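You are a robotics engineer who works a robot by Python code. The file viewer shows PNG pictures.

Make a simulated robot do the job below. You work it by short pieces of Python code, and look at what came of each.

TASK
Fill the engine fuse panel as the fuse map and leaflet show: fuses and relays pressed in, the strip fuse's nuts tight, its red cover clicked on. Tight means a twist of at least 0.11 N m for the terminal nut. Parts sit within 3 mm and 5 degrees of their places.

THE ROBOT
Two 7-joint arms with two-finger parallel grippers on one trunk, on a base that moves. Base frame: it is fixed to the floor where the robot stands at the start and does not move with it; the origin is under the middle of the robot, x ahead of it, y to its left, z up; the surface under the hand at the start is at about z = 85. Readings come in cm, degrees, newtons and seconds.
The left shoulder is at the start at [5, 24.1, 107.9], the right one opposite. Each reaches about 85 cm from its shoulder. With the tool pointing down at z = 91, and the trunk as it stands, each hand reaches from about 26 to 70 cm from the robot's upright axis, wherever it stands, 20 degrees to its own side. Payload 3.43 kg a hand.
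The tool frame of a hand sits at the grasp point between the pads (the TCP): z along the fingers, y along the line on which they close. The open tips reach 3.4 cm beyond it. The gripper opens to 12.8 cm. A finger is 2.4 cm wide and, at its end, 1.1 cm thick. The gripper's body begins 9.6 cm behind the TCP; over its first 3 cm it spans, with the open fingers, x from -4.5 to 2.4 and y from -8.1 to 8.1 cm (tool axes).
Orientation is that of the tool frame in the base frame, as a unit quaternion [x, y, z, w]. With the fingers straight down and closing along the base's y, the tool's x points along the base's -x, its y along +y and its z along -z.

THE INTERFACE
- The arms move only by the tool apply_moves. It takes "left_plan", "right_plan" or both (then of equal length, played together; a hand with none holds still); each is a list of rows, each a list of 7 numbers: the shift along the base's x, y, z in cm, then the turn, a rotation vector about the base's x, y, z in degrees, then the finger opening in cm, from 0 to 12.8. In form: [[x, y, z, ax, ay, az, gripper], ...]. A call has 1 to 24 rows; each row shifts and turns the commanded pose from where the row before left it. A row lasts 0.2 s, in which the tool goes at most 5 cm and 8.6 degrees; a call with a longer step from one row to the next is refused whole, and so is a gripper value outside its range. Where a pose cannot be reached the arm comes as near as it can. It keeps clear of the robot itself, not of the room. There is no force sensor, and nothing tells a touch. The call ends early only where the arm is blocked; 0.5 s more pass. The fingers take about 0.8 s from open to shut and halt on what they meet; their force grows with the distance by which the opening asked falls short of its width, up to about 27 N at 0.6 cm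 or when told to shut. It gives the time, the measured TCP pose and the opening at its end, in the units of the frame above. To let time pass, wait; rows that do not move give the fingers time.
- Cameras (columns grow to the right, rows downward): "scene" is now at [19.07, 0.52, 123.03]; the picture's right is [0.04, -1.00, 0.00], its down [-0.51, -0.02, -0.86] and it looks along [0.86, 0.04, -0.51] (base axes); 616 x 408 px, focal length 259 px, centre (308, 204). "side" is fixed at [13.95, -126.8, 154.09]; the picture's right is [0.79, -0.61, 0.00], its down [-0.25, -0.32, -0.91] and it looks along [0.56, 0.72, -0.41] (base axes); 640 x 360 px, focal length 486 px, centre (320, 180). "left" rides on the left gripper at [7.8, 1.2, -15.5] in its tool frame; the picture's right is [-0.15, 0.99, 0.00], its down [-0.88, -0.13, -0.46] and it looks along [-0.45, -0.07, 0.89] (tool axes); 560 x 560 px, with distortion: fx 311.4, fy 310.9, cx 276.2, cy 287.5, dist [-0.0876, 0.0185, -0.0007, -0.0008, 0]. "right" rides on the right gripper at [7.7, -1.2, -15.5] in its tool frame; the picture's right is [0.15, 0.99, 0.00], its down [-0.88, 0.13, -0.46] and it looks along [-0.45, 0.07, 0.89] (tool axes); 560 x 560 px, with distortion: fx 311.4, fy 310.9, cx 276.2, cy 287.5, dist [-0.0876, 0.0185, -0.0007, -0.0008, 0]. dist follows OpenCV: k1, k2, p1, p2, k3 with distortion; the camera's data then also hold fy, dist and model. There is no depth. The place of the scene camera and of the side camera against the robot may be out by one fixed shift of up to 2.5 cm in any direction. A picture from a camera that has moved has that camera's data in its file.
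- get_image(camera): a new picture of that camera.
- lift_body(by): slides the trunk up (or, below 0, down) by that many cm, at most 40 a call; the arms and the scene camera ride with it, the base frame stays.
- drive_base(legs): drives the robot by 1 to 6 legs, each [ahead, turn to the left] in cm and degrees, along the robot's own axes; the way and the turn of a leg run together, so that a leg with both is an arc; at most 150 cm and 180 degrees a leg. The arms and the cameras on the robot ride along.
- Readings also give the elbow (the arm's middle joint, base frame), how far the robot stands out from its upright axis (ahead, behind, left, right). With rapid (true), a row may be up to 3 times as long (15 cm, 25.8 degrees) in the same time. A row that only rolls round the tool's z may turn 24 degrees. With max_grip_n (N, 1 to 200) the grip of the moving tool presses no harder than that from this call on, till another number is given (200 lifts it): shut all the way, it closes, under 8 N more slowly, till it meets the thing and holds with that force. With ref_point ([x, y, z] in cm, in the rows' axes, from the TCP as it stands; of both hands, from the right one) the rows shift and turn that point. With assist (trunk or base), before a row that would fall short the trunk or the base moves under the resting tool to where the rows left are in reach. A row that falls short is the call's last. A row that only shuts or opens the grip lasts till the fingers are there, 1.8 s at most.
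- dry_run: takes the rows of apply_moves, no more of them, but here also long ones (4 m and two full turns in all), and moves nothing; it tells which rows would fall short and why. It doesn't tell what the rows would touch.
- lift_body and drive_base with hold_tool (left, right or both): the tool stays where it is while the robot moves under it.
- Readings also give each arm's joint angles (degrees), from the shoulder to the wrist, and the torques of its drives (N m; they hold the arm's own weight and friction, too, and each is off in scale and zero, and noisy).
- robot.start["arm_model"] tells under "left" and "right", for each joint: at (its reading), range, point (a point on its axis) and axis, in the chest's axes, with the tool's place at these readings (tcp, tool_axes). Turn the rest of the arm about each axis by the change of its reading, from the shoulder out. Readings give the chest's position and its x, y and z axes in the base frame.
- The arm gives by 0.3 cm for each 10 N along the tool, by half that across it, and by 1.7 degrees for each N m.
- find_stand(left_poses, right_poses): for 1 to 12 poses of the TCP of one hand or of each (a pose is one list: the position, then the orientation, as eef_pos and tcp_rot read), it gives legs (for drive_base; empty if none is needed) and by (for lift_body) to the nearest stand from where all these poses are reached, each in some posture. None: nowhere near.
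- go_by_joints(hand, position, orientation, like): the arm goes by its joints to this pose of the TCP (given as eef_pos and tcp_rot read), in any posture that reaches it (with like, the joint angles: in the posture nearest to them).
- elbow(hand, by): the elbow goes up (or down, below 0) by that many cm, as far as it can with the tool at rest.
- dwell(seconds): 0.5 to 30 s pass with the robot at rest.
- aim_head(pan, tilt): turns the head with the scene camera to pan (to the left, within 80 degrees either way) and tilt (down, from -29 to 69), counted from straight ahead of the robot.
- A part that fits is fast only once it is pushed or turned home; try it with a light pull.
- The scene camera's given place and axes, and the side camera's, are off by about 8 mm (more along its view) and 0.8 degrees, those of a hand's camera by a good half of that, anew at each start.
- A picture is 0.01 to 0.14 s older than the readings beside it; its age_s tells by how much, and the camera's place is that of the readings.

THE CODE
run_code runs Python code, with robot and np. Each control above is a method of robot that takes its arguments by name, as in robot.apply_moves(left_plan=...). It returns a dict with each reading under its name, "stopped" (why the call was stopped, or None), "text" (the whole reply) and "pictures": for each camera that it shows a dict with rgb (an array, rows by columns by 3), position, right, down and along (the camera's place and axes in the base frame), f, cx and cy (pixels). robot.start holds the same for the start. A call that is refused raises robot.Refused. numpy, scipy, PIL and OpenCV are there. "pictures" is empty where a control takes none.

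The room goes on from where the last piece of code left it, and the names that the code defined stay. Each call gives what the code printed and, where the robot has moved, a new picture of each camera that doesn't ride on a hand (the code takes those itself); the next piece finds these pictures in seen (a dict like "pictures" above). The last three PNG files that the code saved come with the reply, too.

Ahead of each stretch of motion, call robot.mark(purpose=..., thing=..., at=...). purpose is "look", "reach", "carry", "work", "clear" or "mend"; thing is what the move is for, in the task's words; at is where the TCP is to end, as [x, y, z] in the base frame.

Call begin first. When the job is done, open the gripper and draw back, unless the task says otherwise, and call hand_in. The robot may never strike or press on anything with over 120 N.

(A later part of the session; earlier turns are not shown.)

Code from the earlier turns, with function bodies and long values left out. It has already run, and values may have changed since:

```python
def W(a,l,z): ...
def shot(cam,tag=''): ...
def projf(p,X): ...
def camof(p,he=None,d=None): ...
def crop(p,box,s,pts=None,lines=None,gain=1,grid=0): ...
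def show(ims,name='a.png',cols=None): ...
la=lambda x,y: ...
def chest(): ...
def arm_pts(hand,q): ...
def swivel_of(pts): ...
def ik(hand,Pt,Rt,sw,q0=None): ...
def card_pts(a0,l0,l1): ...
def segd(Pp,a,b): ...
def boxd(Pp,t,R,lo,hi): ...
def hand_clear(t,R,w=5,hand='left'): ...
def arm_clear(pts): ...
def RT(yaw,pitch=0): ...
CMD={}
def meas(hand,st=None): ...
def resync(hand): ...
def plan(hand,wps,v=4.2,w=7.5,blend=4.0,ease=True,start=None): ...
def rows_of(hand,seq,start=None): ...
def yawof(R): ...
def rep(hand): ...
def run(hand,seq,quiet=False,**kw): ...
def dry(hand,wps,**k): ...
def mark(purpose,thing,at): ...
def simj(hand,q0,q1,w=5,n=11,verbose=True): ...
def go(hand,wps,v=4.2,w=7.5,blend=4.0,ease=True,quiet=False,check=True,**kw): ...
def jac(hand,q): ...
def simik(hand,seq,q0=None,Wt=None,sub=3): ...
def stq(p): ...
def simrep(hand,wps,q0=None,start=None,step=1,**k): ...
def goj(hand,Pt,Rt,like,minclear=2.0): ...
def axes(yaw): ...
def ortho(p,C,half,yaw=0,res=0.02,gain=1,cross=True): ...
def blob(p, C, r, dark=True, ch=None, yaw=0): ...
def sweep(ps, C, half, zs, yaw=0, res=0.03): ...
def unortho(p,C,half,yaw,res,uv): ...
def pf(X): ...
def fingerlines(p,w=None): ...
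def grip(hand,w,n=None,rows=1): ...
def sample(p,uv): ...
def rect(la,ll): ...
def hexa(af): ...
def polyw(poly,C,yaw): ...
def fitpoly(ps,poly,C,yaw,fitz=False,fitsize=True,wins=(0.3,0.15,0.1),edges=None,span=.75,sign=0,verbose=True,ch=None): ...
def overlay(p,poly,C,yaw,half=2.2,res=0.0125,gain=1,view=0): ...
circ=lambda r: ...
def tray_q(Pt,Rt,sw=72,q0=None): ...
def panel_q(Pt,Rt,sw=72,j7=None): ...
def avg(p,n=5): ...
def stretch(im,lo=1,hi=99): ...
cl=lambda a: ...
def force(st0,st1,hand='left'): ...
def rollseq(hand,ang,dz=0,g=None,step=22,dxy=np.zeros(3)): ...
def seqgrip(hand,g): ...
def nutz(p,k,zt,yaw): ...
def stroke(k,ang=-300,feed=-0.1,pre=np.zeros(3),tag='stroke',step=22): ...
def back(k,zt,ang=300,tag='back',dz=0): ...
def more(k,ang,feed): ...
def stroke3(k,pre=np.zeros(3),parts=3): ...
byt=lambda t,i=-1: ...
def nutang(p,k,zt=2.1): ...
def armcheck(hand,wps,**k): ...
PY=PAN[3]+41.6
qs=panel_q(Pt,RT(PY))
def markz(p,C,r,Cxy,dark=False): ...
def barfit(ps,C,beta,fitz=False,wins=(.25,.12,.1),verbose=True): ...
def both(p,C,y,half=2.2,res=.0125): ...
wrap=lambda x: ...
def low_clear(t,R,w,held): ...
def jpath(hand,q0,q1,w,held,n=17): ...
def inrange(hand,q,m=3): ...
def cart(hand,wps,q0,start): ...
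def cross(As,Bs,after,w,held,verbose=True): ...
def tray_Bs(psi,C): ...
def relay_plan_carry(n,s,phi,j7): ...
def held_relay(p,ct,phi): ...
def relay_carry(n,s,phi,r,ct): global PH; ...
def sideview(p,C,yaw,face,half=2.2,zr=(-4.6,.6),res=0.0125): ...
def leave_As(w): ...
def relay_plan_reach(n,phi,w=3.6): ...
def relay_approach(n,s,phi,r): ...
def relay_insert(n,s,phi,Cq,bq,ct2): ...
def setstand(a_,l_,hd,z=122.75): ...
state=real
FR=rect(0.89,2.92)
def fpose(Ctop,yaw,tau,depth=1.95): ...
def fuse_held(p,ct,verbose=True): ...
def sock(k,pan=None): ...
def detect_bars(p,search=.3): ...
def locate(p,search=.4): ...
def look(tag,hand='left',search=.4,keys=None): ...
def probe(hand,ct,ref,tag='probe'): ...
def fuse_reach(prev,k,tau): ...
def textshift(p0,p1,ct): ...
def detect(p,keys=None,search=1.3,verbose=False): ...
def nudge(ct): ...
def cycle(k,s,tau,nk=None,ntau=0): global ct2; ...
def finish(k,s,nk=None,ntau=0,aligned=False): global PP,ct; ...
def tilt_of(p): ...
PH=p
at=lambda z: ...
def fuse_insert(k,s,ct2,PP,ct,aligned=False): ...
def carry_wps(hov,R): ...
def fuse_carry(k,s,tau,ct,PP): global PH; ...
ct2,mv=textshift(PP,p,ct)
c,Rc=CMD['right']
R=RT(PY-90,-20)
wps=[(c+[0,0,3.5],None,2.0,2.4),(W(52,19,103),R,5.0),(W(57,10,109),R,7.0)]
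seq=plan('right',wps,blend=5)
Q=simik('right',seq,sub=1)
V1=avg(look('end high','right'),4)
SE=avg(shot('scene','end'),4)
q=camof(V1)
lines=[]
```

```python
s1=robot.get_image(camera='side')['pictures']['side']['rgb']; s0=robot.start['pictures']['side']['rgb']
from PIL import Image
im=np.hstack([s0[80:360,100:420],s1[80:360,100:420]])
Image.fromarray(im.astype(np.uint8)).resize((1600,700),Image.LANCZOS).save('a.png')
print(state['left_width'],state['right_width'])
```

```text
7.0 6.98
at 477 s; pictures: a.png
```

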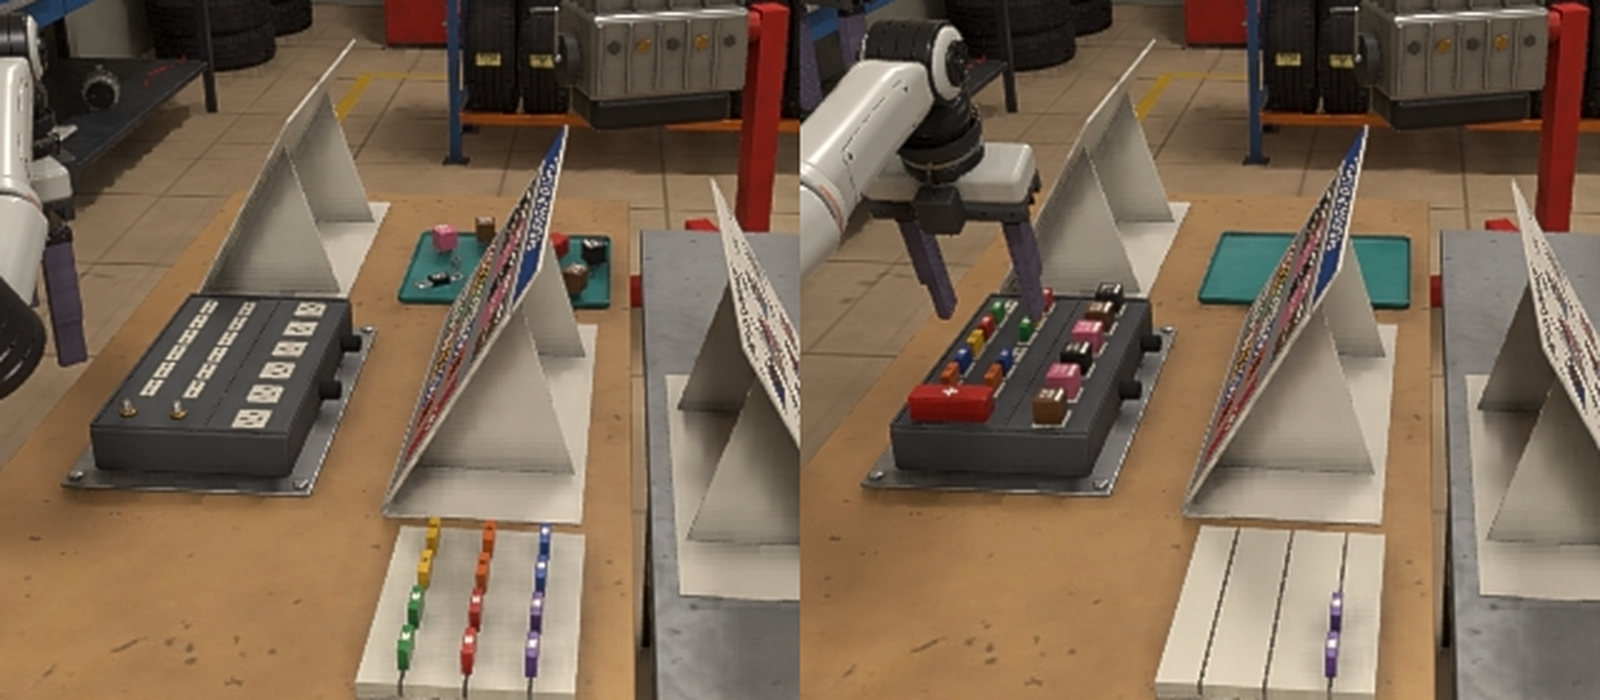

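Request:
hand_in()

```text
Handed in.
```

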